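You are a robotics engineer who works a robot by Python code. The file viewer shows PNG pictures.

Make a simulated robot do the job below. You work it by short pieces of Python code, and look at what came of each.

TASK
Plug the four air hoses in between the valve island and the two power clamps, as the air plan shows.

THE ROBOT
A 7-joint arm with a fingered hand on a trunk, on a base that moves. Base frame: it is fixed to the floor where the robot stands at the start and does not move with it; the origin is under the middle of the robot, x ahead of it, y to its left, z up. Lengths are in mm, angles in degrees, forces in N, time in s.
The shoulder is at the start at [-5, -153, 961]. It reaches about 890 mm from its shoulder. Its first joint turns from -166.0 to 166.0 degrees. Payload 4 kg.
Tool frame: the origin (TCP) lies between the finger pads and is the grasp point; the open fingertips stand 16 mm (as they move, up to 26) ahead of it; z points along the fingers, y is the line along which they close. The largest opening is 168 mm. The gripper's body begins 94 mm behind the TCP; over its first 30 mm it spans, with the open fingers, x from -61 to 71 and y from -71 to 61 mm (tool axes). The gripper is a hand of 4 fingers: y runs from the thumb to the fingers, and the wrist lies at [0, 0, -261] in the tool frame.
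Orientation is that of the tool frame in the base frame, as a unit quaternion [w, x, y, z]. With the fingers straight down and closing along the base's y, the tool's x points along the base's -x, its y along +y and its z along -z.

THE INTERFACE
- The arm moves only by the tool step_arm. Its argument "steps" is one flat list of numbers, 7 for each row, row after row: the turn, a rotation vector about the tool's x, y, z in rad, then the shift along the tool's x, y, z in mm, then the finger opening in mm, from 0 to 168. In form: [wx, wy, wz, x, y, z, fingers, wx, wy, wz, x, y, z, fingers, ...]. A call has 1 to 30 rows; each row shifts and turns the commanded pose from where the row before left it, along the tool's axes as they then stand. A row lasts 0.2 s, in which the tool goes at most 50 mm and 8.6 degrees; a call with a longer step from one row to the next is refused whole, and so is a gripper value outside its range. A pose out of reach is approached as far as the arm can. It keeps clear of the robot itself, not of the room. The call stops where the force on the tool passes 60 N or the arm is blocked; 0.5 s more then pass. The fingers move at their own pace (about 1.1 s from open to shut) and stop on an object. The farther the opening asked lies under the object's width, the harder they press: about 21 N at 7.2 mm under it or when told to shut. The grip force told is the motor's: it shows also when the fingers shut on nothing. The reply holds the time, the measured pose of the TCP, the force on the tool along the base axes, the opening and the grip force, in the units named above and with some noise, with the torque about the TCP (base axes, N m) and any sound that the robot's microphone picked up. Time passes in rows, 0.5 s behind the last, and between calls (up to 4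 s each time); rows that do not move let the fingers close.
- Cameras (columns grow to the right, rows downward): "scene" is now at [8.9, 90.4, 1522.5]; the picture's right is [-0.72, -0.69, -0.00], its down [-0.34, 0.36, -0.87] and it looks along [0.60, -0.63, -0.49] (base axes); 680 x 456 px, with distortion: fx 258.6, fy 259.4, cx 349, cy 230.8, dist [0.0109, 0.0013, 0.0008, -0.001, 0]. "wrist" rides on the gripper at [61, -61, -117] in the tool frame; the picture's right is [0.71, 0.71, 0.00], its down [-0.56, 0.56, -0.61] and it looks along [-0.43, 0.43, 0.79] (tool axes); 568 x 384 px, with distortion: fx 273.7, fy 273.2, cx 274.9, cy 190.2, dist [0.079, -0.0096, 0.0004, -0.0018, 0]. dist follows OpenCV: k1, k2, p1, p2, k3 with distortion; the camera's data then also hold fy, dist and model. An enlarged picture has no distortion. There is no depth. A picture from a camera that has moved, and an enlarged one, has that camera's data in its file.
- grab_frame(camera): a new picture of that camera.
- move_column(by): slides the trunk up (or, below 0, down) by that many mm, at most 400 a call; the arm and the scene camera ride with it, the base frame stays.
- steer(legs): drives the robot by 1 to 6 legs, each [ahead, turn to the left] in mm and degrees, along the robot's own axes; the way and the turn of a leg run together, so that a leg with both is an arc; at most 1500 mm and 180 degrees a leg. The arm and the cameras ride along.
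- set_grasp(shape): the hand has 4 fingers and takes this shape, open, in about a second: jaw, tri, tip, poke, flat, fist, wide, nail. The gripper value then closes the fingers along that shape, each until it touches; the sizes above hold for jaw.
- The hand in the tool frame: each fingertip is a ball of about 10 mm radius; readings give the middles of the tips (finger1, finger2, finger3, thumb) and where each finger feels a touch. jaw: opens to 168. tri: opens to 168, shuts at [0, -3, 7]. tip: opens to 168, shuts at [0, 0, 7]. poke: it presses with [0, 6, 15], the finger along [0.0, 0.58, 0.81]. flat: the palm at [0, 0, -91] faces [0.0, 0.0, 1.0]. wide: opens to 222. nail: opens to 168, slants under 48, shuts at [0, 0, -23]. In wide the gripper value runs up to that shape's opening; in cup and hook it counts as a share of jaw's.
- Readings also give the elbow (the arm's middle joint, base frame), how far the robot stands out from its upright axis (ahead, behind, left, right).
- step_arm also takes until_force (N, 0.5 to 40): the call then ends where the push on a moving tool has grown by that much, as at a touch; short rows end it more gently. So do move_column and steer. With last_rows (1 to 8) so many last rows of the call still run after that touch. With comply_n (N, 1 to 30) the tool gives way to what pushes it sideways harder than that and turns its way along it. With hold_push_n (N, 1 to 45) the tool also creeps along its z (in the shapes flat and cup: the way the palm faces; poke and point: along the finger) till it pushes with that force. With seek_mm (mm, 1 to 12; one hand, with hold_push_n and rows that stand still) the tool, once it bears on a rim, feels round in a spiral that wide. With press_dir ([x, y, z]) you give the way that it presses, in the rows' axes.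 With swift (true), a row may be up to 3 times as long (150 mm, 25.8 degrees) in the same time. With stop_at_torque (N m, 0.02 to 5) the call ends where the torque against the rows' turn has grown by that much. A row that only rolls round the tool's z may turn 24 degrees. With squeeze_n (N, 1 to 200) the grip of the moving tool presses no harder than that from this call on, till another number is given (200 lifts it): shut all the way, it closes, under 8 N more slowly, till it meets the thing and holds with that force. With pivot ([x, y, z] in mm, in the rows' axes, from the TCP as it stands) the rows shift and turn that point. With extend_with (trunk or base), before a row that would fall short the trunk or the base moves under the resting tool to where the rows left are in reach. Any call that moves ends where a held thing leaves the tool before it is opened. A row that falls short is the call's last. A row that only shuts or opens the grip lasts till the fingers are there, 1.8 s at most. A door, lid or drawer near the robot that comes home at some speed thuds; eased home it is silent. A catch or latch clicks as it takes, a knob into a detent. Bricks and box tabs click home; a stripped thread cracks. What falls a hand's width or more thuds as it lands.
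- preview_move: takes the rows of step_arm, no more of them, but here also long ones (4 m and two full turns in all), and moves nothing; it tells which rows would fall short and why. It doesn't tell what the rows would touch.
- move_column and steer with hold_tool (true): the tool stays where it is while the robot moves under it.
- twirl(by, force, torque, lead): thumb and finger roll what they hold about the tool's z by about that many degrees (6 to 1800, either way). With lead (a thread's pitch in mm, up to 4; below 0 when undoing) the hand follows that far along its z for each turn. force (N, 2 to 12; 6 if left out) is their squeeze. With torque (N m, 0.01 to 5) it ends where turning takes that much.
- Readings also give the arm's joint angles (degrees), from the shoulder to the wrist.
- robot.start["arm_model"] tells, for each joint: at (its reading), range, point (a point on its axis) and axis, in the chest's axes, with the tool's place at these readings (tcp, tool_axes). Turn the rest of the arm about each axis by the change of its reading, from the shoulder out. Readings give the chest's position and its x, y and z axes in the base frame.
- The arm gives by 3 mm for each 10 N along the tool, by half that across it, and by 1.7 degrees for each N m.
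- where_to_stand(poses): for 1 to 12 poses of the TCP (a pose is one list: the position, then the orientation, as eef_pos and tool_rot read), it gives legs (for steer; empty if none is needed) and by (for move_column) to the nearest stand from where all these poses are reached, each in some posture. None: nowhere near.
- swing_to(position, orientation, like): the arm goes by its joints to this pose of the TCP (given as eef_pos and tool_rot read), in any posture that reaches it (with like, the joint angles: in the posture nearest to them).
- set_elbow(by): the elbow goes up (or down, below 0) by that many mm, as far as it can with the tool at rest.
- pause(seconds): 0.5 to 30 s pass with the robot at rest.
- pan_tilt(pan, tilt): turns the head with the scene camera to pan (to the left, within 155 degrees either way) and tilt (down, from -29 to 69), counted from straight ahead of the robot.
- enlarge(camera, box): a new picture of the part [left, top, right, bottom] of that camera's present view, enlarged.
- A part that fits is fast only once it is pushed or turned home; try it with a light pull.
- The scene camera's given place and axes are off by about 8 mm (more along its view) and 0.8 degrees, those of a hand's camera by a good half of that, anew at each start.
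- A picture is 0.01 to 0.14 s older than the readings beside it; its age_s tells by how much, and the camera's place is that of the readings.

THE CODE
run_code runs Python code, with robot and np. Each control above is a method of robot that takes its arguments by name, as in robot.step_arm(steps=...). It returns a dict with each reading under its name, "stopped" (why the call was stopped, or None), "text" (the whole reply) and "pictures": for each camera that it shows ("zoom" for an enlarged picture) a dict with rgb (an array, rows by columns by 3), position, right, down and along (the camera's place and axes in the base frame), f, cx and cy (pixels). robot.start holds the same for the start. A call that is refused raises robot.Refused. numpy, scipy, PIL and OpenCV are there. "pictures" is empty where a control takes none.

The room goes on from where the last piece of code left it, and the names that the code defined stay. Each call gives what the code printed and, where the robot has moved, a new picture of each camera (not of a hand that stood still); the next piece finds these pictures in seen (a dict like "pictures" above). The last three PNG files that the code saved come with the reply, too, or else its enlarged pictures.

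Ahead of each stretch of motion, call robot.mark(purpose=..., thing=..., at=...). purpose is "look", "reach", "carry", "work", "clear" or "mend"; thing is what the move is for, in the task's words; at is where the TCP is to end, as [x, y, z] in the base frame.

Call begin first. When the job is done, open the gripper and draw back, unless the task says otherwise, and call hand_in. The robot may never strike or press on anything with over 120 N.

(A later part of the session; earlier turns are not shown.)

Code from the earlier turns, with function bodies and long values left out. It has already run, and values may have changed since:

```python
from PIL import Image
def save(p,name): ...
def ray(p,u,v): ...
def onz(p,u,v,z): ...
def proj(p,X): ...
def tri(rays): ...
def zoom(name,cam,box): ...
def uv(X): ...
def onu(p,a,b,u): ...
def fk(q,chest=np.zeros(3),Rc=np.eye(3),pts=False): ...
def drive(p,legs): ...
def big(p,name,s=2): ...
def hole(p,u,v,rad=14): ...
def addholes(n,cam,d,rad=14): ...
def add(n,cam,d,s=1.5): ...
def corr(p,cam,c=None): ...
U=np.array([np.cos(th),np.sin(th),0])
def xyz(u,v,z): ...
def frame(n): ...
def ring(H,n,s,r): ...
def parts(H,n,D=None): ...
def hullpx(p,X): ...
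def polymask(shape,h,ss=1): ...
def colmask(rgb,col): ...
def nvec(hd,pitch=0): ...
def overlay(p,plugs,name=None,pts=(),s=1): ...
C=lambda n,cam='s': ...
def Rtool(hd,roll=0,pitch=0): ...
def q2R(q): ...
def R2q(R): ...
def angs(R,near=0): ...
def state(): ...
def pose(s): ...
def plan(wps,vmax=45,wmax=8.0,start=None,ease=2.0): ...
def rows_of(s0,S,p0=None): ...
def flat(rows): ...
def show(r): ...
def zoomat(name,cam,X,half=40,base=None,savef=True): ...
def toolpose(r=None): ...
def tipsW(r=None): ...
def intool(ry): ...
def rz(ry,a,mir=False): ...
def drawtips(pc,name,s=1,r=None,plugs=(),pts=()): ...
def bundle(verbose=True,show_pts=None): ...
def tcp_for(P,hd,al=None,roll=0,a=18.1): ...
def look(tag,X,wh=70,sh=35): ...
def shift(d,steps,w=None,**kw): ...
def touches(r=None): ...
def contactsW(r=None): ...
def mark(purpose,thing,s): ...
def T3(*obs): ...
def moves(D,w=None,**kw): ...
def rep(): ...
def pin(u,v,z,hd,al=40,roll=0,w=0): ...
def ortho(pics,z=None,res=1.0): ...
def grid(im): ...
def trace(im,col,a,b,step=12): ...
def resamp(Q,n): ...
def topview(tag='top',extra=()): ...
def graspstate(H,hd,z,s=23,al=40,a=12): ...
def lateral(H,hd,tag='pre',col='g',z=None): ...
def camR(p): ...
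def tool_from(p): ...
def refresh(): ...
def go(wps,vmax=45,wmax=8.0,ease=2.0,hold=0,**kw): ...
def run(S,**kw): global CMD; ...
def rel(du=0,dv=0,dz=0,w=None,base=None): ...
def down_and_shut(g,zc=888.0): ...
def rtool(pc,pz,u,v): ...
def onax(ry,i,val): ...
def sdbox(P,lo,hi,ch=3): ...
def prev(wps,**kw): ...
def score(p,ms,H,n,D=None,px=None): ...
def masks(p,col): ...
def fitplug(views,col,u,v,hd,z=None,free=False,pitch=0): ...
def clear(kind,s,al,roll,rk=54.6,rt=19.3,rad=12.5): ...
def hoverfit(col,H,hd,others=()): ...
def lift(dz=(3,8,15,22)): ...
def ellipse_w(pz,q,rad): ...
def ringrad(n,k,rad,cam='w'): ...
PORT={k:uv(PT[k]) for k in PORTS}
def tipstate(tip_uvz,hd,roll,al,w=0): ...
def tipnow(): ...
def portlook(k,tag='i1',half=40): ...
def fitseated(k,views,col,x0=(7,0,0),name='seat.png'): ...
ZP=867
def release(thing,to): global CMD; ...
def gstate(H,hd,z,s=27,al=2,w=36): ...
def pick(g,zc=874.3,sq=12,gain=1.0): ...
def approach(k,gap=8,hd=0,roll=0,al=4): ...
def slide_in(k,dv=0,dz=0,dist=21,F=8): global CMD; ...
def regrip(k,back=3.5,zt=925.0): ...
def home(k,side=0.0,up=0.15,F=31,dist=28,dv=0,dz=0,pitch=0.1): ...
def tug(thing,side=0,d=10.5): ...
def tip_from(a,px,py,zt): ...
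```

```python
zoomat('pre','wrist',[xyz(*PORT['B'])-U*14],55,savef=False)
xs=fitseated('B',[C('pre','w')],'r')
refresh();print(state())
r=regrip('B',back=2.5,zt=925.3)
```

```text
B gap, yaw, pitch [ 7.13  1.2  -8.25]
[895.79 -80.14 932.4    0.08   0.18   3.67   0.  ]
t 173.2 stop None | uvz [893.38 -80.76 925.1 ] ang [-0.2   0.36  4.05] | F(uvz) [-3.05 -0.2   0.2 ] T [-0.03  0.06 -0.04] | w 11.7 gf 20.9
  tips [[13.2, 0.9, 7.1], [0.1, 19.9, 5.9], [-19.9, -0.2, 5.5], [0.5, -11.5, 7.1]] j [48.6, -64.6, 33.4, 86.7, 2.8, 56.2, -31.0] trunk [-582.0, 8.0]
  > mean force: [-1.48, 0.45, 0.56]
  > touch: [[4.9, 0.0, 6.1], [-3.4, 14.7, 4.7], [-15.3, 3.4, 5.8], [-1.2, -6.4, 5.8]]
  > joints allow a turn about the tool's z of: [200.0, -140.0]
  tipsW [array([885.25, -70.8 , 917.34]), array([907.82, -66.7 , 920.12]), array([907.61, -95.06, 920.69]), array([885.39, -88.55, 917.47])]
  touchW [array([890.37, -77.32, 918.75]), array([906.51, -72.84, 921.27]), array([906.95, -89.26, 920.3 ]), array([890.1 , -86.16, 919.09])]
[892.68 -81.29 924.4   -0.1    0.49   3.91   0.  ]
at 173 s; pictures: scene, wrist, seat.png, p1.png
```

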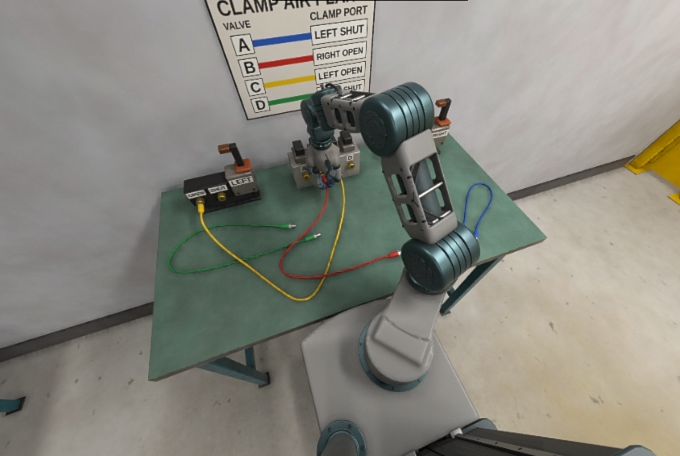

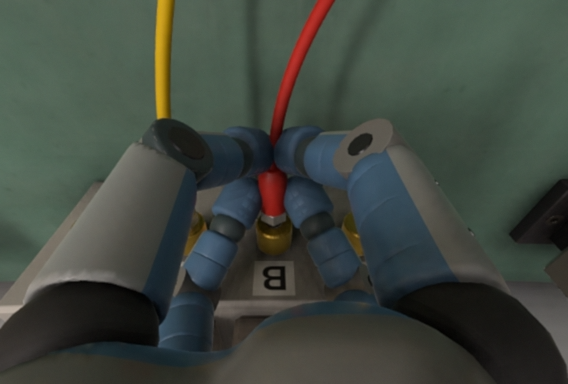

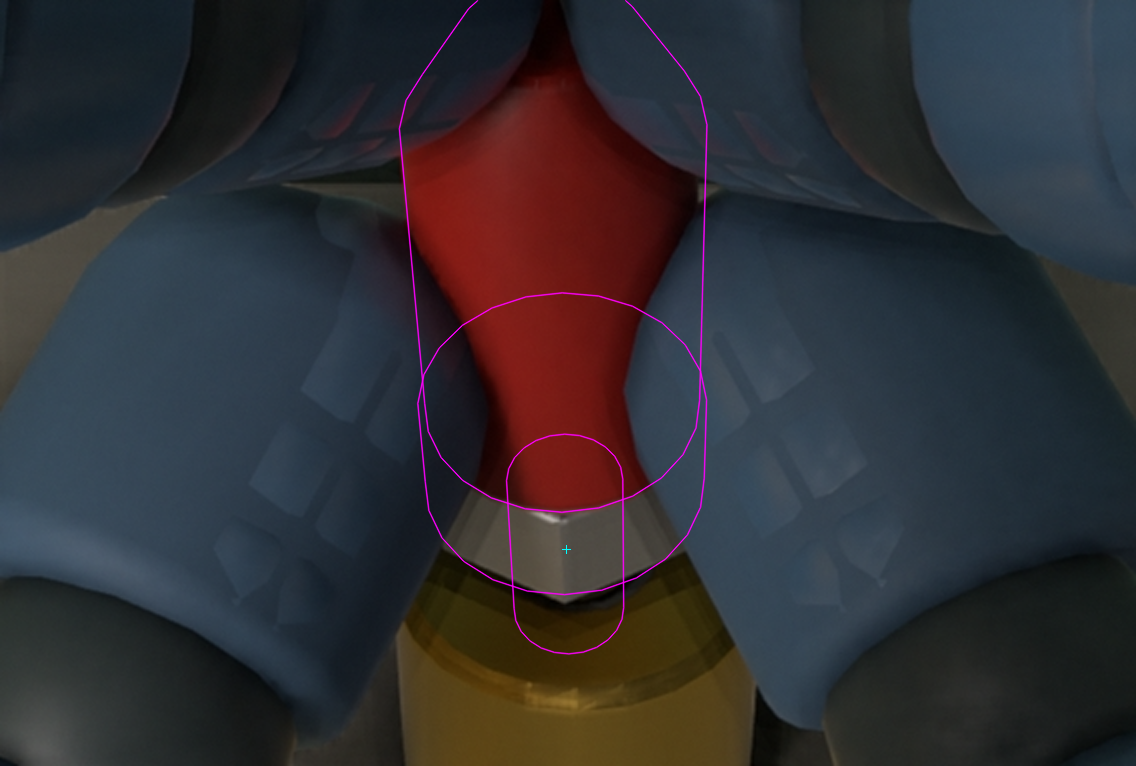

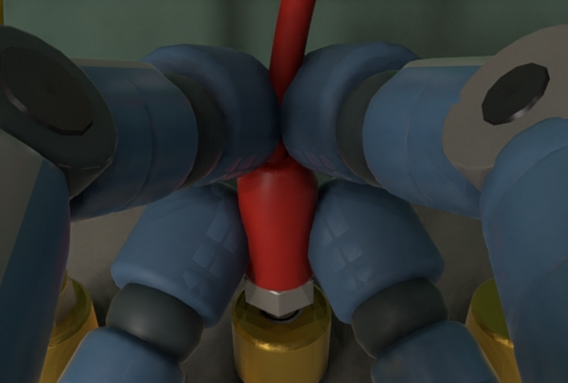

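```python
r=home('B',side=0,up=0.15,F=36,dist=31,dz=0.3)
```

```text
t 176.2 stop stopped in row 12: the force on the tool changed by as much as was asked; the commanded pose now lies on the row's line, as far along as the tool got | uvz [900.26 -79.   925.4 ] ang [0.12 0.54 3.77] | F(uvz) [-11.84   0.12   4.3 ] T [-0.03  0.03 -0.03] | w 11.7 gf 21.0
  tips [[13.2, 0.9, 7.1], [0.1, 19.9, 5.9], [-20.4, 0.3, 5.1], [0.5, -11.5, 7.1]] j [47.1, -62.7, 34.3, 85.2, 2.8, 57.0, -31.8] trunk [-582.0, 8.0]
  > touch: [[6.6, -0.2, 6.6], [-4.1, 15.2, 5.0], [-16.4, 4.3, 5.2], [-0.7, -5.9, 5.8]]
  > joints allow a turn about the tool's z of: [200.0, -140.0]
  > heard: snap
  > stopped in row 12: the force on the tool changed by as much as was asked; the commanded pose now lies on the row's line, as far along as the tool got
  tipsW [array([892.04, -69.12, 917.65]), array([914.6 , -64.89, 920.3 ]), array([915.23, -93.23, 921.41]), array([892.28, -86.87, 917.83])]
  touchW [array([895.89, -74.55, 918.46]), array([914.2 , -71.17, 921.24]), array([915.22, -87.58, 921.25]), array([896.98, -83.73, 919.41])]
[900.31 -81.14 924.4    0.23   0.63   3.66   0.  ]
at 176 s; pictures: scene, wrist, p2.png
```

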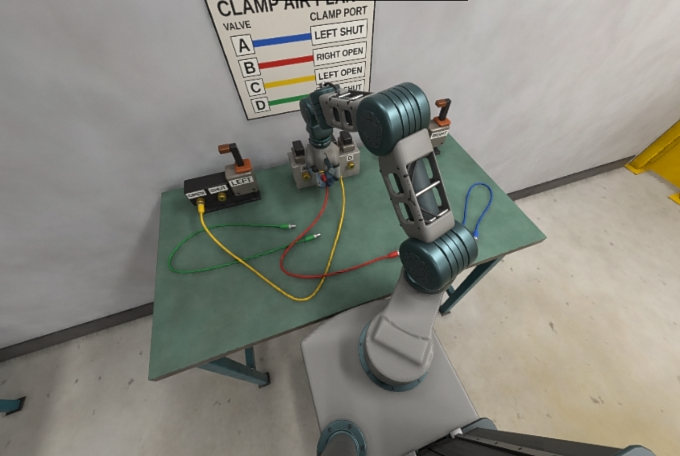

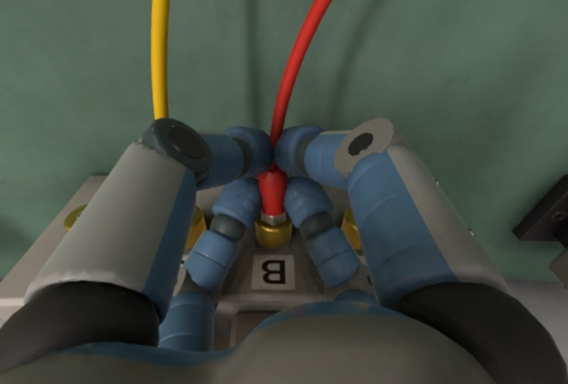

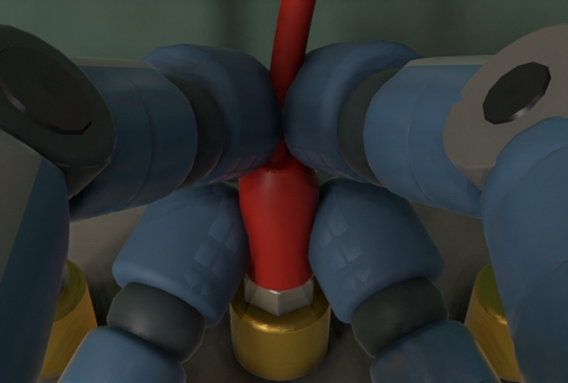

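```python
r=tug('red hose plug in valve port B',0,d=11)
topview()
```

```text
t 177.2 stop None | uvz [899.27 -79.17 923.6 ] ang [0.06 0.52 4.61] | F(uvz) [ 9.84 -0.76  1.3 ] T [-0.    0.01 -0.01] | w 11.6 gf 20.7
  tips [[13.2, 0.9, 7.1], [0.1, 19.9, 5.9], [-20.4, 0.3, 5.1], [-1.0, -10.9, 6.3]] j [48.0, -64.0, 33.1, 87.1, 3.0, 55.3, -31.5] trunk [-582.0, 8.0]
  > mean force: [9.09, -2.85, 0.84]
  > touch: [[5.3, -0.6, 6.8], [-3.8, 16.1, 4.8], [-16.4, 4.1, 4.6], [-1.5, -5.0, 5.9]]
  > joints allow a turn about the tool's z of: [200.0, -140.0]
[897.35 -80.88 923.97   0.06   0.43   4.5    0.  ]
at 177 s; pictures: scene, wrist, p3.png, top.png
```

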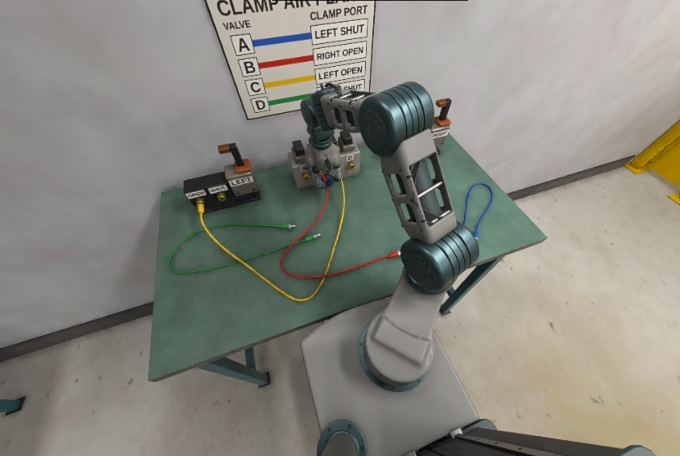

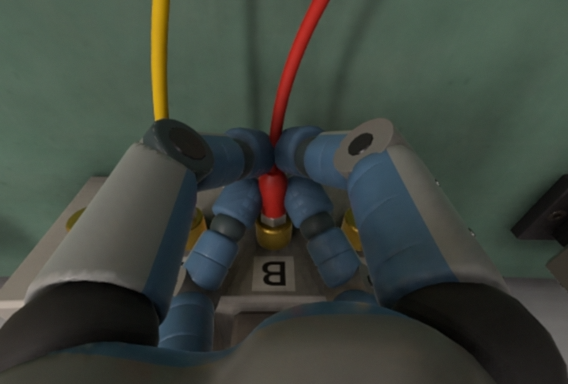

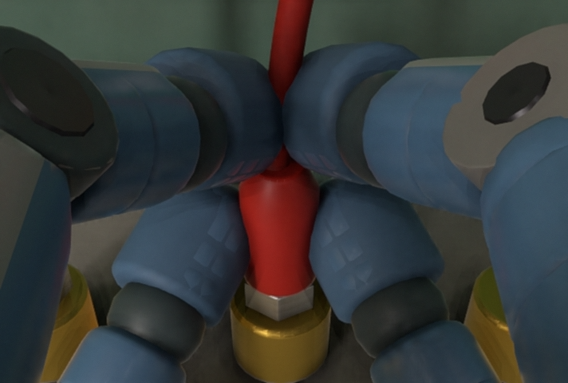

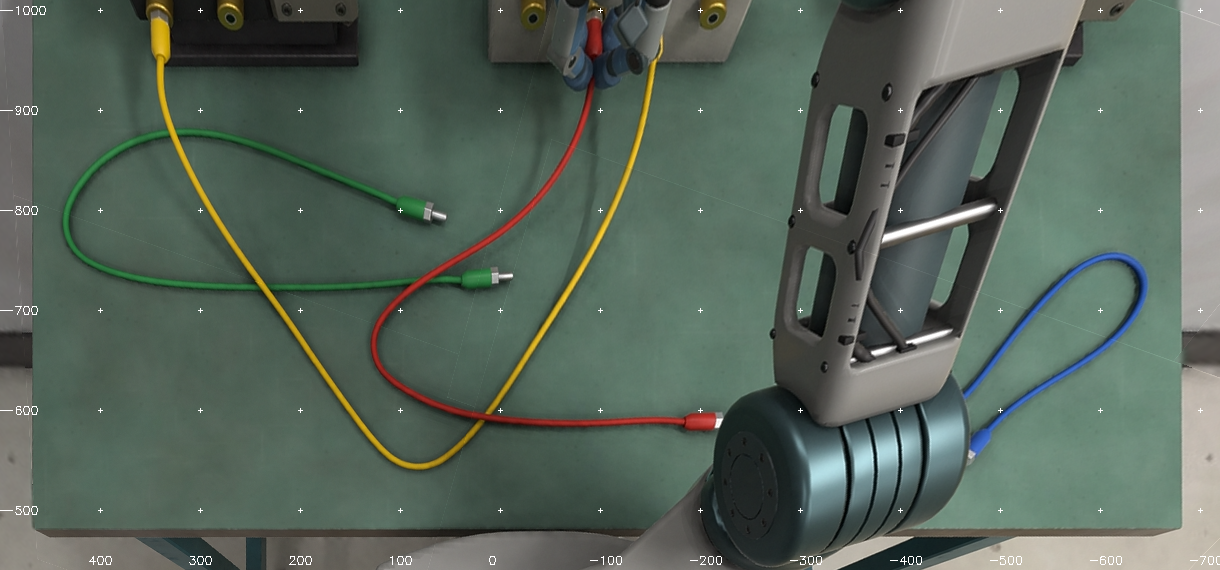

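```python
a=zoomat('s','scene',[xyz(589,-205,ZP)],24,savef=False); x,sc,pl=fitplug([a],'r',588,-220,-90);print(x,sc)
g=gstate(pl[0],x[2],903)
W=[[893,-81,955,0,0,4,38],[850,-95,975,-10,0,4,38],[720,-160,965,-55,0,3,37],[610,-192,930,-86,0,2,36],g]
prev(W)
release('red hose plug in valve port B',W[1])
refresh();CMD=state().copy()
r=go(W[:2],vmax=45) if False else None
mark('reach','red hose, second plug',[*g[:2],877])
r=go(W,vmax=45)
x,pl=hoverfit('r',pl[0],x[2])
```

```text
[ 586.79 -218.2   -87.86] 456.87677193560756
14 rows
every row is in reach

t 179.6 stop None | uvz [893.38 -80.35 930.4 ] ang [0.31 0.49 4.02] | F(uvz) [-0.6  -0.47  0.4 ] T [-0.01  0.04  0.03] | w 38.8 gf 0.1
  tips [[28.2, 0.2, 5.9], [0.1, 29.1, 7.6], [-29.4, 0.2, 6.8], [0.0, -29.5, 7.4]] j [48.0, -63.9, 32.1, 87.6, 2.8, 56.5, -31.6] trunk [-582.0, 8.0]
  > joints allow a turn about the tool's z of: [200.0, -140.0]
t 183.1 stop None | uvz [ 587.97 -189.89  903.  ] ang [-87.86  -0.4    2.14] | F(uvz) [ 0.69 -0.64 -0.1 ] T [-0.02 -0.08  0.02] | w 37.2 gf 0.1
  tips [[28.2, 0.2, 5.9], [-0.6, 27.6, 6.4], [-26.2, 0.5, 7.5], [-0.4, -27.8, 7.5]] j [89.2, -103.8, 0.2, 139.8, 2.9, 40.1, 55.8] trunk [-582.0, 8.0]
  > joints allow a turn about the tool's z of: [120.0, -220.0]
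measured [ 587.36 -187.82  902.6   -87.84   -0.32    2.04   36.  ] 
fit [ 586.68 -215.28  -88.63] 597
at 183 s; pictures: scene, wrist, pre.png
```

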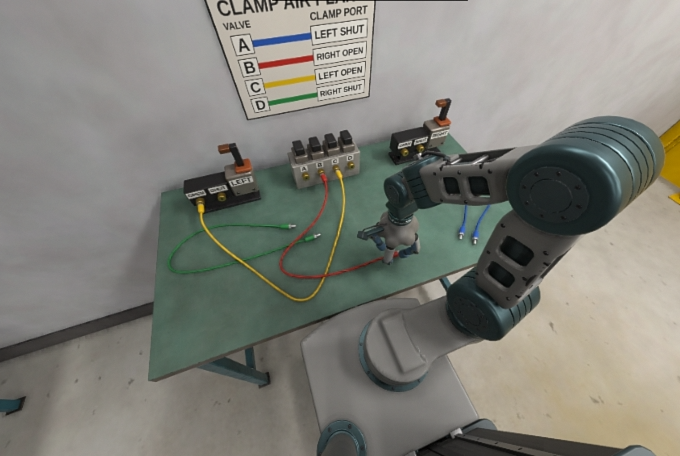

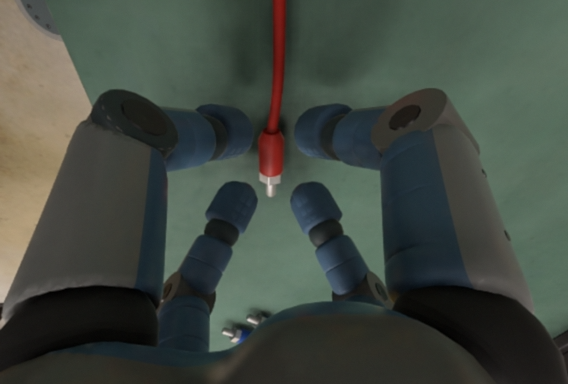

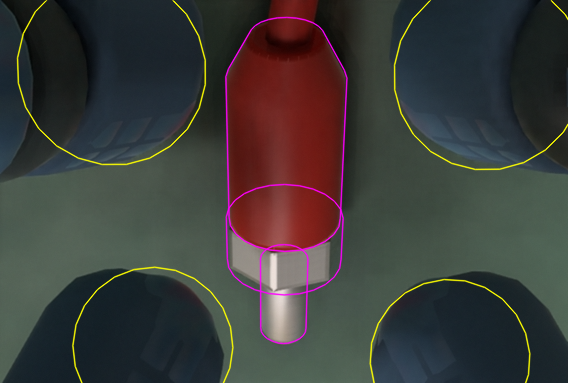

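```python
r=pick(gstate(pl[0],x[2],876))
tc=touches();print(len(tc))
if len(tc)>=4:
    mark('carry','red hose, second plug to RIGHT OPEN',[877,-403,931])
    r=lift((4,10,18,25))
    t=tipnow();a=zoomat('i1','wrist',[xyz(*t)],40,savef=False)
    im=overlay(a,[],None,pts=[xyz(*t)],s=2);Image.fromarray(im).save('i1.png')
```

```text
t 185.9 stop None | uvz [ 587.39 -186.21  878.8 ] ang [-88.47  -0.37   1.37] | F(uvz) [ 0.65  4.11 11.4 ] T [ 0.18 -0.02 -0.03] | w 13.1 gf 11.9
  tips [[13.5, -0.3, 7.4], [0.2, 19.9, 5.8], [-19.9, -0.3, 6.4], [0.6, -13.2, 6.1]] j [96.5, -109.2, 8.2, 136.5, 1.7, 35.2, 55.2] trunk [-582.0, 8.0]
  > mean force: [-0.38, 4.09, 12.73]
  > touch: [[11.8, -4.8, 15.1], [-5.7, 15.3, 8.5], [-14.7, 5.2, 6.7], [3.1, -11.9, 15.5]]
  > joints allow a turn about the tool's z of: [120.0, -230.0]
  tipsW [array([ 596.51, -176.38,  871.23]), array([ 602.01, -199.89,  873.43]), array([ 573.53, -200.6 ,  872.64]), array([ 578.27, -176.84,  872.41])]
  touchW [array([ 592.13, -174.71,  863.46]), array([ 594.63, -201.07,  870.7 ]), array([ 581.1 , -200.61,  872.39]), array([ 581.  , -176.15,  863.01])]
4
t 187.2 stop None | uvz [ 585.72 -189.25  898.3 ] ang [-88.58  -0.04   1.95] | F(uvz) [-0.23 -0.68 -0.4 ] T [ 0.01 -0.02  0.01] | w 12.7 gf 12.1
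  tips [[13.5, -0.3, 7.4], [-0.6, 18.5, 4.8], [-19.9, -0.3, 6.4], [0.6, -13.2, 6.1]] j [96.2, -109.4, 4.2, 135.9, 2.6, 40.1, 55.4] trunk [-582.0, 8.0]
  > touch: [[5.3, -0.9, 8.1], [-4.1, 14.9, 6.4], [-15.2, 4.2, 7.4], [-0.4, -5.8, 7.9]]
  > joints allow a turn about the tool's z of: [120.0, -230.0]
  tipsW [array([ 594.82, -179.52,  890.58]), array([ 598.72, -202.59,  893.97]), array([ 571.8 , -203.67,  892.36]), array([ 576.58, -179.93,  891.87])]
  touchW [array([ 588.74, -185.07,  890.06]), array([ 593.7 , -202.7 ,  892.37]), array([ 578.3 , -203.4 ,  891.36]), array([ 581.26, -185.81,  890.27])]
at 187 s; pictures: scene, wrist, p1.png, p2.png, i1.png
```

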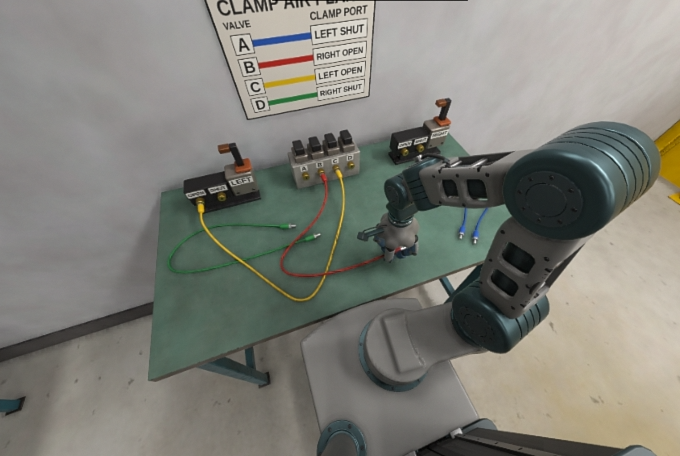

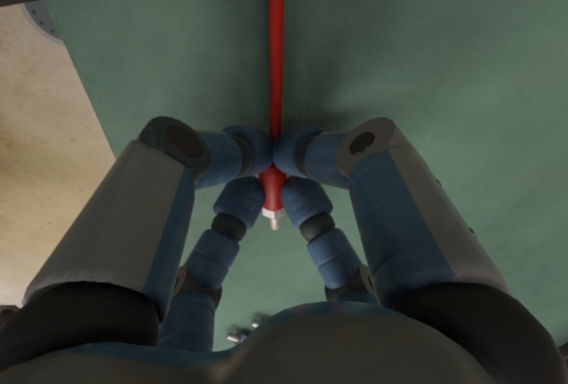

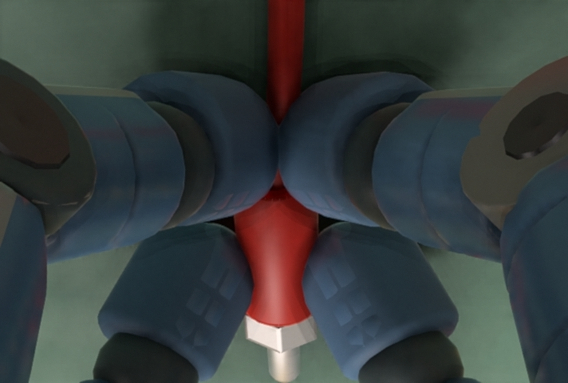

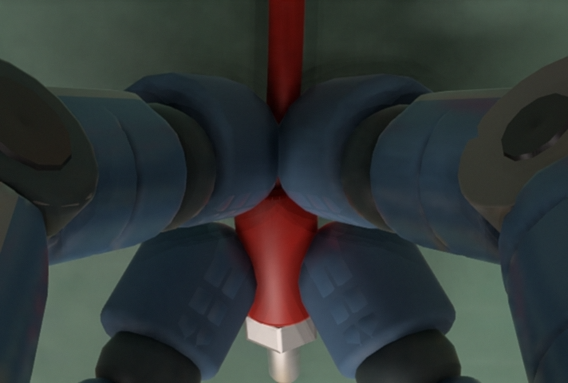

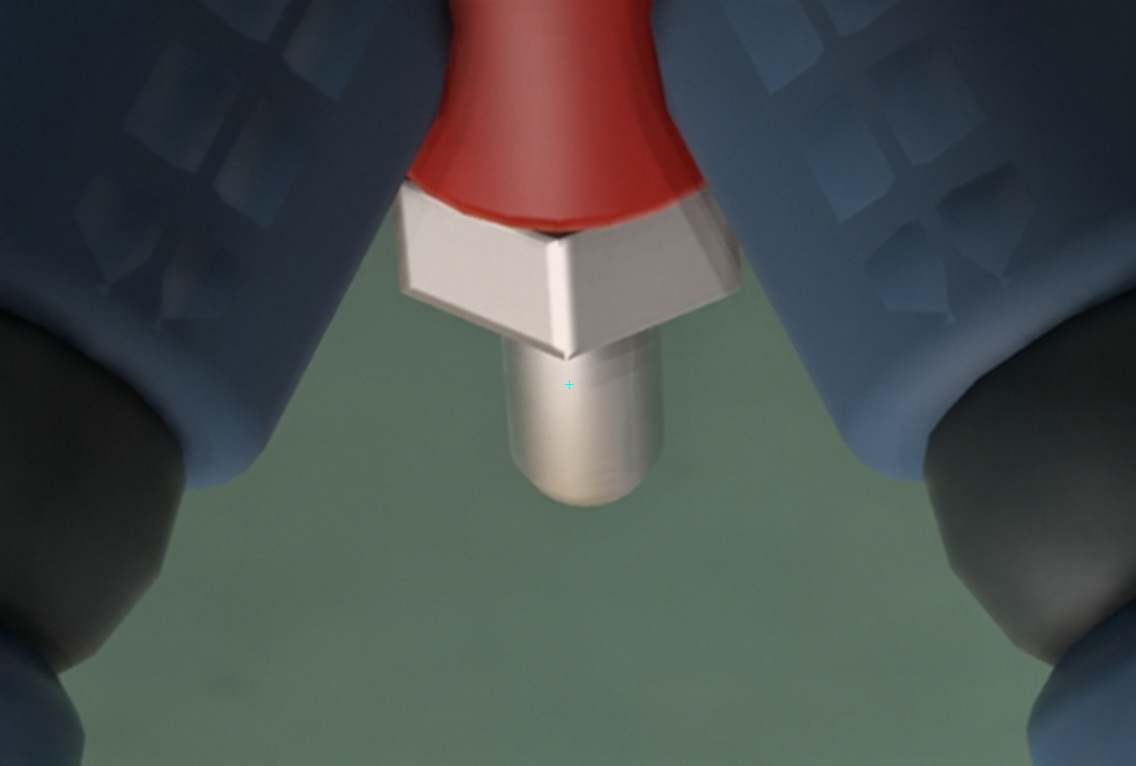

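```python
TIP=tip_from(a,586/2,460/2,13.3);print(TIP,np.hypot(*TIP[:2]))
refresh();off=(state()-CMD)[:3];print(off)
g=approach('RO',gap=9,hd=0,roll=1,al=4)
W=[[625,-265,930,-68,0,3,0],[720,-355,945,-36,0,4,0],[815,-397,938,-8,1,4,0],g]
prev(W,vmax=30,wmax=7)
mark('carry','red hose, second plug to RIGHT OPEN',g)
r=go(W,vmax=30,wmax=7,hold=2)
a,t=portlook('RO')
```

```text
[-34.    35.64  13.3 ] 49.25773606394793
[ 1.18  3.06 -1.76]
16 rows
every row is in reach

t 191.0 stop None | uvz [ 873.44 -404.53  930.1 ] ang [-0.19  0.78  4.3 ] | F(uvz) [-0.25  0.14 -1.6 ] T [ 0.01  0.04 -0.06] | w 12.7 gf 11.7
  tips [[12.3, 0.0, 6.9], [-0.6, 18.5, 4.8], [-19.9, -0.3, 6.4], [0.6, -13.2, 6.1]] j [70.3, -49.4, 43.7, 67.8, -1.6, 64.2, -64.0] trunk [-582.0, 8.0]
  > mean force: [0.64, -0.15, 0.05]
  > touch: [[4.9, -1.5, 7.5], [-4.3, 13.9, 7.0], [-15.7, 3.9, 6.5], [-0.4, -6.0, 7.8]]
  > joints allow a turn about the tool's z of: [240.0, -110.0]
state [ 873.24 -405.55  929.57   -0.3     0.82    4.19    0.  ] cmd [ 874.   -404.26  928.45   -0.      1.      4.      0.  ] 
tip [ 923.33 -404.85  919.89] port-tip [ 9.72  1.52 -1.29]
at 191 s; pictures: scene, wrist, i1.png
```

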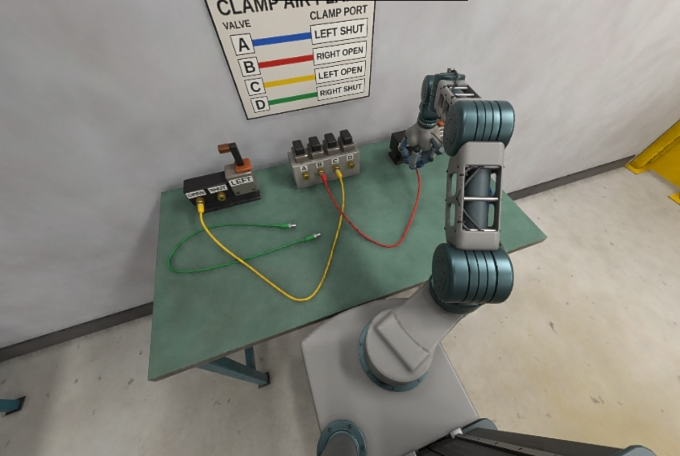

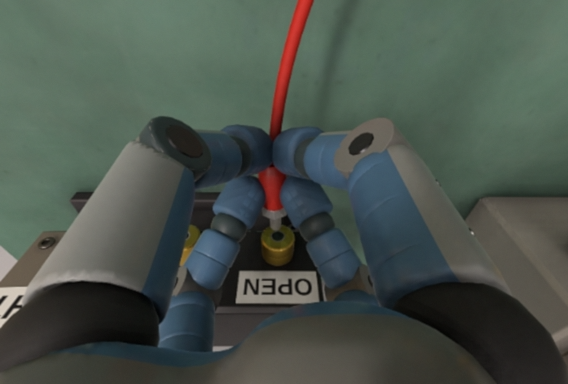

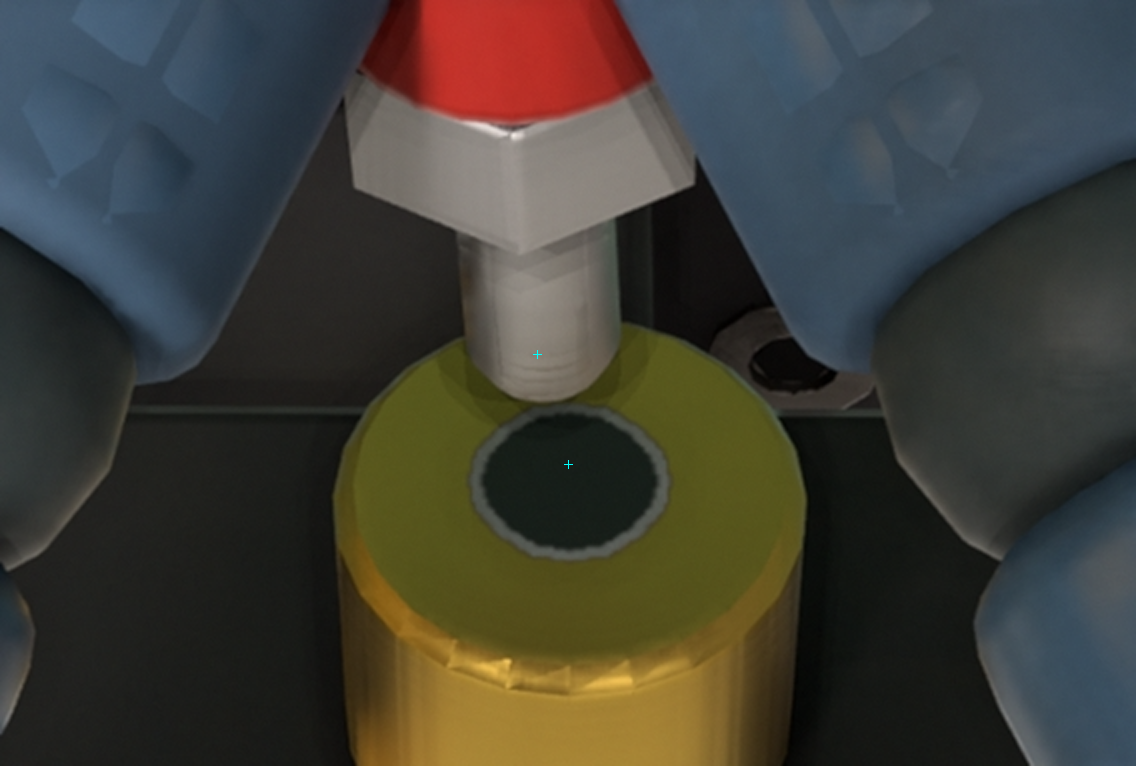

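```python
b=zoomat('i2','scene',[xyz(*t)],14,savef=False)
im=overlay(b,[],None,pts=[xyz(*t),xyz(*PORT['RO'])],s=1);Image.fromarray(im).save('i2.png')
```

```text
at 191 s; pictures: i2.png
```

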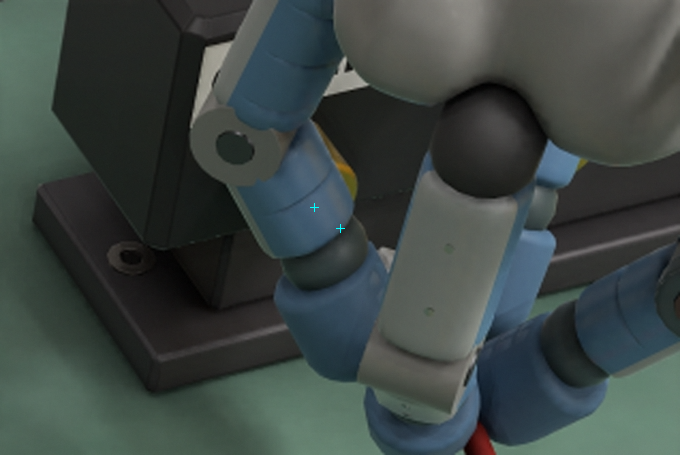

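```python
mark('work','red hose plug into RIGHT OPEN',[897,-403,928])
r=run([rel(du=2,dv=.8,dz=-.2),rel(du=4,dv=1.25,dz=-.3)]+[rel(du=d,dv=1.25,dz=-.3) for d in np.arange(6,30,2.0)],until_force=8);rep()
a,t=portlook('RO')
```

```text
t 194.0 stop stopped in row 13: the force on the tool changed by as much as was asked; the commanded pose now lies on the row's line, as far along as the tool got | uvz [ 892.35 -402.85  930.5 ] ang [-0.29  0.77  3.82] | F(uvz) [-2.96 -1.32  0.8 ] T [ 0.   -0.01 -0.07] | w 12.6 gf 11.8
  tips [[12.3, 0.0, 6.9], [-1.2, 18.4, 4.5], [-19.9, -0.3, 6.4], [0.6, -13.2, 6.1]] j [67.2, -46.5, 46.9, 61.9, -1.6, 67.2, -63.6] trunk [-580.0, 10.0]
  > touch: [[5.1, -0.9, 8.1], [-5.0, 13.9, 6.7], [-14.2, 4.1, 7.0], [-1.6, -5.7, 8.4]]
  > joints allow a turn about the tool's z of: [240.0, -110.0]
  > stopped in row 13: the force on the tool changed by as much as was asked; the commanded pose now lies on the row's line, as far along as the tool got
  tipsW [array([ 884.19, -394.2 ,  922.92]), array([ 906.55, -390.82,  926.77]), array([ 906.52, -417.29,  925.23]), array([ 882.97, -411.79,  923.88])]
  touchW [array([ 888.68, -399.97,  922.1 ]), array([ 906.17, -396.71,  924.62]), array([ 905.69, -410.15,  924.48]), array([ 889.99, -408.11,  922.  ])]
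state [ 892.5  -402.57  930.58   -0.31    0.72    3.83    0.  ] cmd [ 892.35 -402.85  930.5    -0.29    0.77    3.82    0.  ] 
tip [ 942.53 -401.84  920.58] port-tip [-9.48 -1.49 -1.98]
at 194 s; pictures: scene, wrist, i1.png
```

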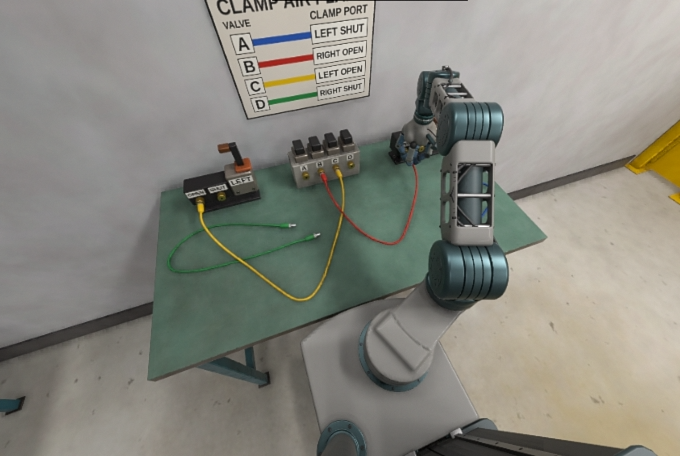

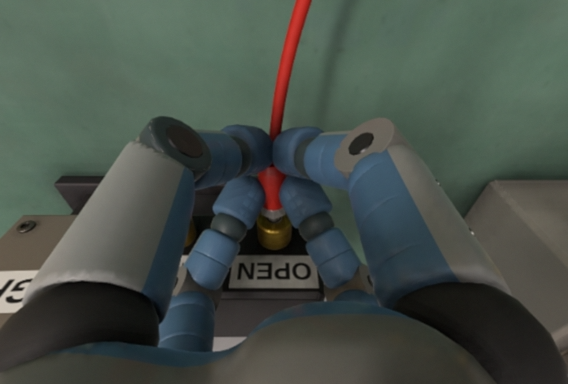

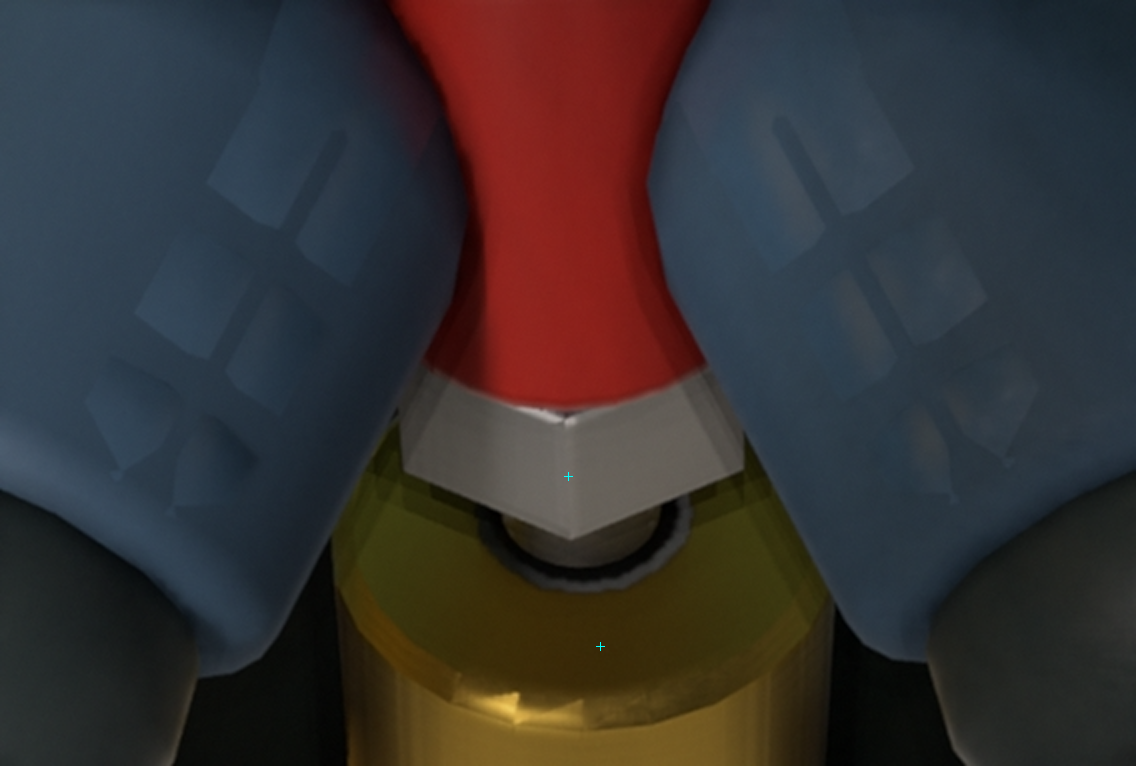

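```python
r=run([rel(du=d,dv=0.1*d) for d in np.arange(2,14,2.0)],until_force=10);rep()
a,t=portlook('RO')
```

```text
t 195.4 stop stopped in row 5: the force on the tool changed by as much as was asked; the commanded pose now lies on the row's line, as far along as the tool got | uvz [ 892.23 -401.64  930.  ] ang [-0.55  0.74  3.72] | F(uvz) [-5.74 -0.62  2.3 ] T [-0.01  0.04 -0.05] | w 12.7 gf 11.8
  tips [[12.3, 0.0, 6.9], [-1.2, 18.4, 4.5], [-19.9, -0.3, 6.4], [0.6, -13.2, 6.1]] j [66.6, -45.9, 47.2, 61.5, -1.4, 67.6, -63.8] trunk [-580.0, 10.0]
  > touch: [[4.9, -0.8, 7.5], [-4.6, 13.9, 6.8], [-15.6, 4.0, 6.9], [-1.3, -6.1, 7.8]]
  > joints allow a turn about the tool's z of: [240.0, -110.0]
  > stopped in row 5: the force on the tool changed by as much as was asked; the commanded pose now lies on the row's line, as far along as the tool got
  tipsW [array([ 884.09, -392.95,  922.44]), array([ 906.48, -389.67,  926.25]), array([ 906.33, -416.14,  924.7 ]), array([ 882.8 , -410.53,  923.4 ])]
  touchW [array([ 888.73, -398.8 ,  922.22]), array([ 905.8 , -395.28,  923.98]), array([ 906.43, -410.06,  924.12]), array([ 889.3 , -406.94,  922.06])]
state [ 892.92 -403.44  930.5    -0.41    0.78    3.59    0.  ] cmd [ 892.23 -401.64  930.     -0.55    0.74    3.72    0.  ] 
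tip [ 942.91 -402.82  920.3 ] port-tip [-9.86 -0.5  -1.7 ]
at 195 s; pictures: scene, wrist, i1.png
```

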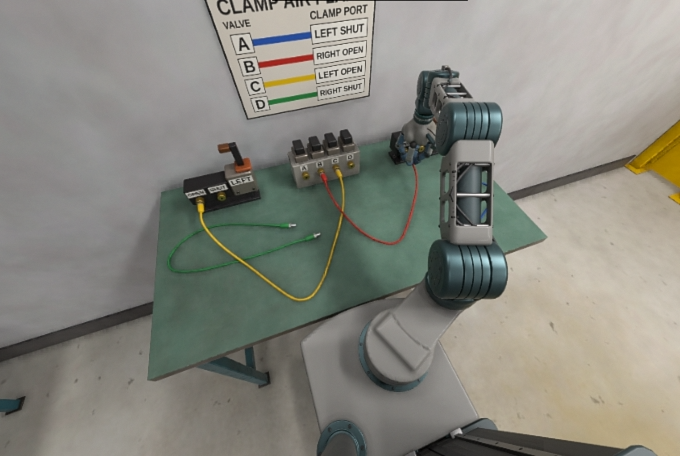

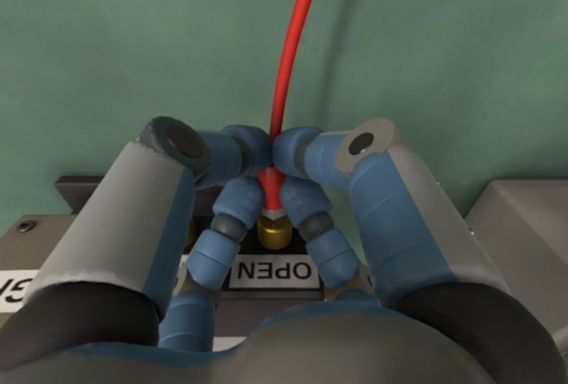

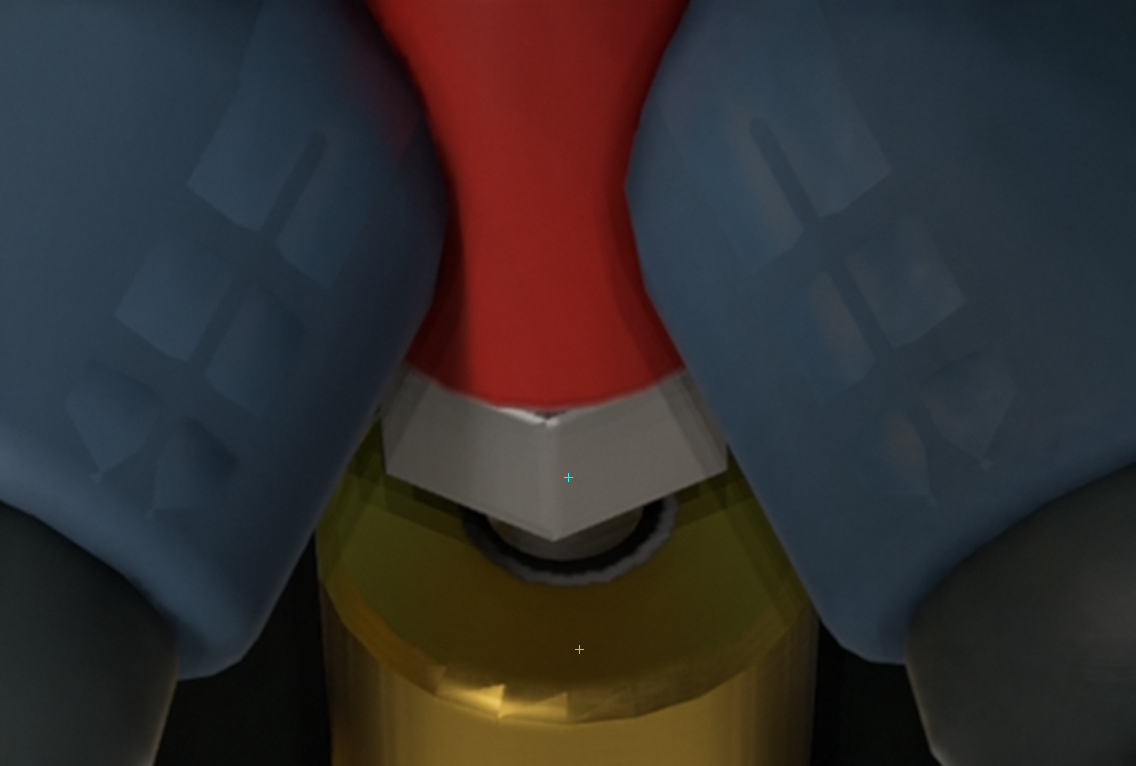

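```python
r=regrip('RO',back=1.5,zt=926.2)
```

```text
t 198.1 stop None | uvz [ 893.1  -400.99  926.5 ] ang [-0.02  0.98  4.13] | F(uvz) [-2.13 -1.3   0.4 ] T [ 0.02  0.05 -0.09] | w 13.0 gf 21.4
  tips [[12.3, 0.6, 6.2], [0.7, 18.9, 6.3], [-20.6, -0.6, 5.6], [-0.1, -12.1, 5.8]] j [67.3, -46.9, 46.9, 62.7, -1.4, 66.2, -63.9] trunk [-580.0, 10.0]
  > mean force: [-1.3, -0.14, 0.7]
  > touch: [[5.0, -0.9, 6.2], [-3.8, 15.5, 6.0], [-16.9, 4.0, 6.0], [-2.6, -5.6, 7.1]]
  > joints allow a turn about the tool's z of: [240.0, -110.0]
  tipsW [array([ 885.3 , -391.97,  919.57]), array([ 906.41, -387.25,  920.91]), array([ 907.58, -416.08,  922.19]), array([ 885.04, -409.71,  920.25])]
  touchW [array([ 889.39, -398.2 ,  919.97]), array([ 907.15, -392.83,  921.36]), array([ 908.25, -410.22,  921.74]), array([ 891.48, -406.91,  919.37])]
[ 892.03 -402.3   925.44   -0.06    0.93    4.05    0.  ]
at 198 s; pictures: scene, wrist, p1.png
```

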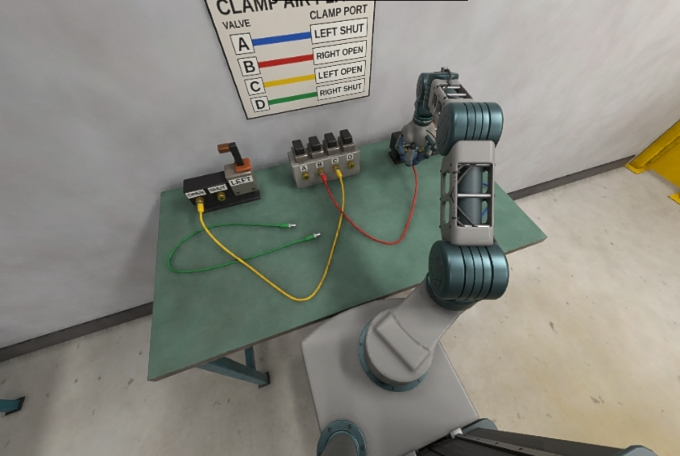

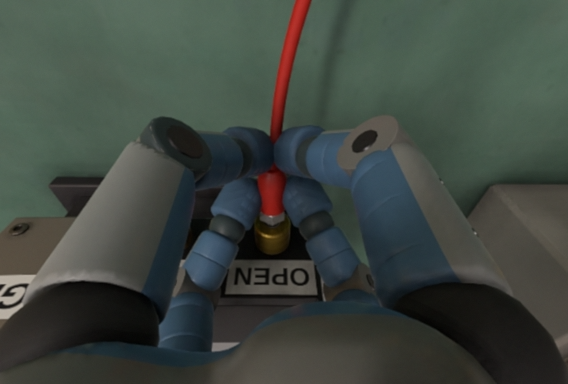

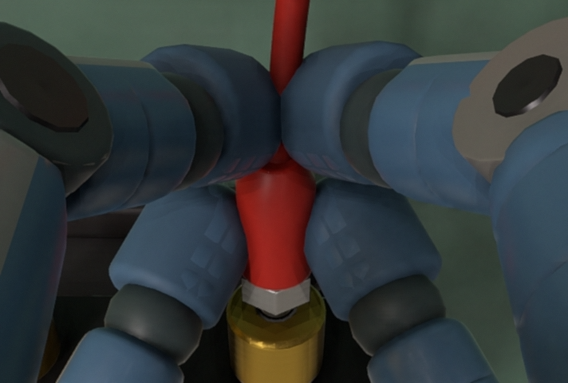

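```python
r=home('RO',side=0.05,up=0.15,F=36,dist=31,dv=-.3)
```

```text
t 201.1 stop stopped in row 13: the force on the tool changed by as much as was asked; the commanded pose now lies on the row's line, as far along as the tool got | uvz [ 899.65 -401.09  927.1 ] ang [-0.45  0.49  4.14] | F(uvz) [-12.6  -0.5   3.8] T [-0.02  0.09 -0.02] | w 13.0 gf 21.2
  tips [[12.3, 0.6, 6.2], [0.7, 18.9, 6.3], [-20.6, -0.6, 5.6], [-0.1, -12.1, 5.8]] j [65.2, -44.2, 48.0, 60.8, -2.4, 67.2, -63.0] trunk [-580.0, 10.0]
  > touch: [[4.6, 0.0, 5.8], [-3.5, 14.8, 5.5], [-17.0, 3.6, 5.7], [-2.4, -5.7, 5.8]]
  > joints allow a turn about the tool's z of: [240.0, -110.0]
  > heard: snap
  > stopped in row 13: the force on the tool changed by as much as was asked; the commanded pose now lies on the row's line, as far along as the tool got
  tipsW [array([ 891.92, -391.96,  920.24]), array([ 913.05, -387.39,  921.63]), array([ 914.03, -416.24,  922.66]), array([ 891.53, -409.7 ,  920.78])]
  touchW [array([ 896.85, -397.86,  921.05]), array([ 913.02, -393.25,  922.48]), array([ 914.51, -410.73,  922.55]), array([ 897.69, -406.85,  921.2 ])]
[ 900.04 -402.67  924.66   -0.6     0.46    4.07    0.  ]
at 201 s; pictures: scene, wrist, p2.png
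```

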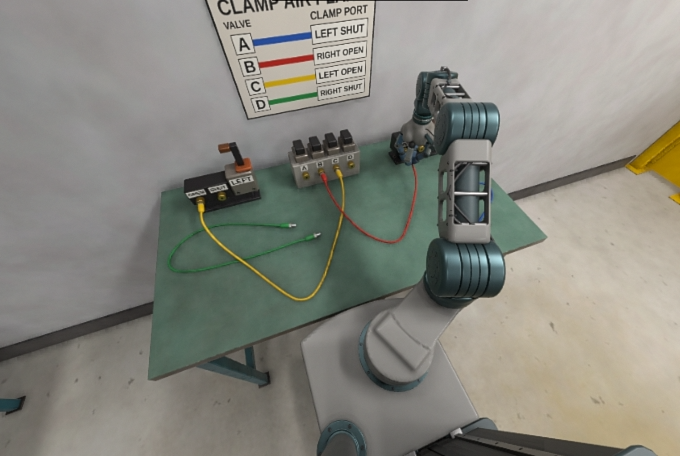

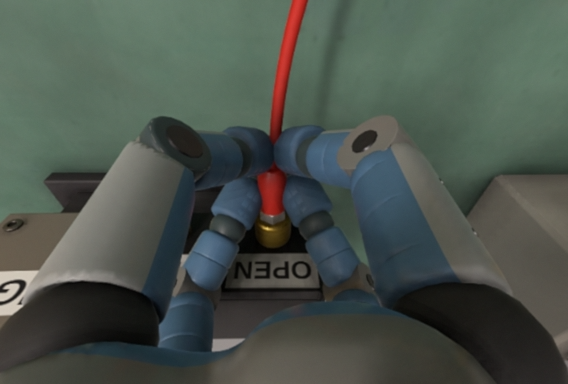

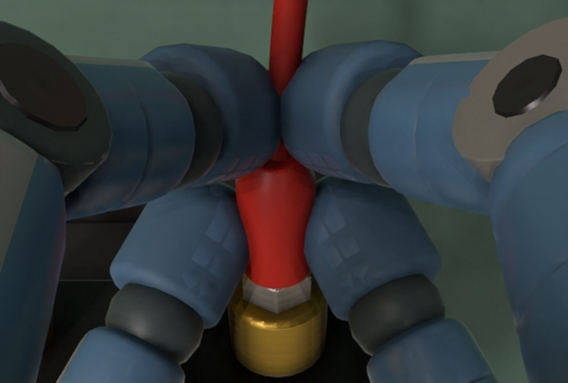

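```python
r=tug('red hose plug in RIGHT OPEN',0.05,d=11.5)
topview()
a=zoomat('s','scene',[xyz(733,15,ZP)],24,savef=False); x,sc,pl=fitplug([a],'g',733,2,-87);print(x,sc)
a1=zoomat('s1','scene',[xyz(800,85,ZP)],24,savef=False); x1,sc1,pl1=fitplug([a1],'g',797,69,-105);print(x1,sc1)
```

```text
t 202.3 stop None | uvz [ 897.77 -401.8   925.9 ] ang [0.07 0.7  5.27] | F(uvz) [12.44  0.35  2.8 ] T [ 0.02 -0.12 -0.02] | w 13.0 gf 21.0
  tips [[12.3, 0.6, 6.2], [0.0, 18.6, 6.8], [-20.6, -0.6, 5.6], [-0.1, -12.1, 5.8]] j [67.1, -46.1, 46.4, 63.5, -2.8, 64.7, -63.2] trunk [-580.0, 10.0]
  > mean force: [11.5, -2.9, 0.84]
  > touch: [-, [-3.8, 15.0, 6.1], [-16.2, 4.1, 7.2], [-2.6, -5.0, 5.3]]
  > joints allow a turn about the tool's z of: [240.0, -110.0]
[ 897.71 -402.52  924.84    0.02    0.81    5.14    0.  ]
[729.65   2.64 -84.34] 219.07965397119762
[ 793.3    66.94 -106.18] 355.71498127843824
at 202 s; pictures: scene, wrist, p3.png, top.png
```

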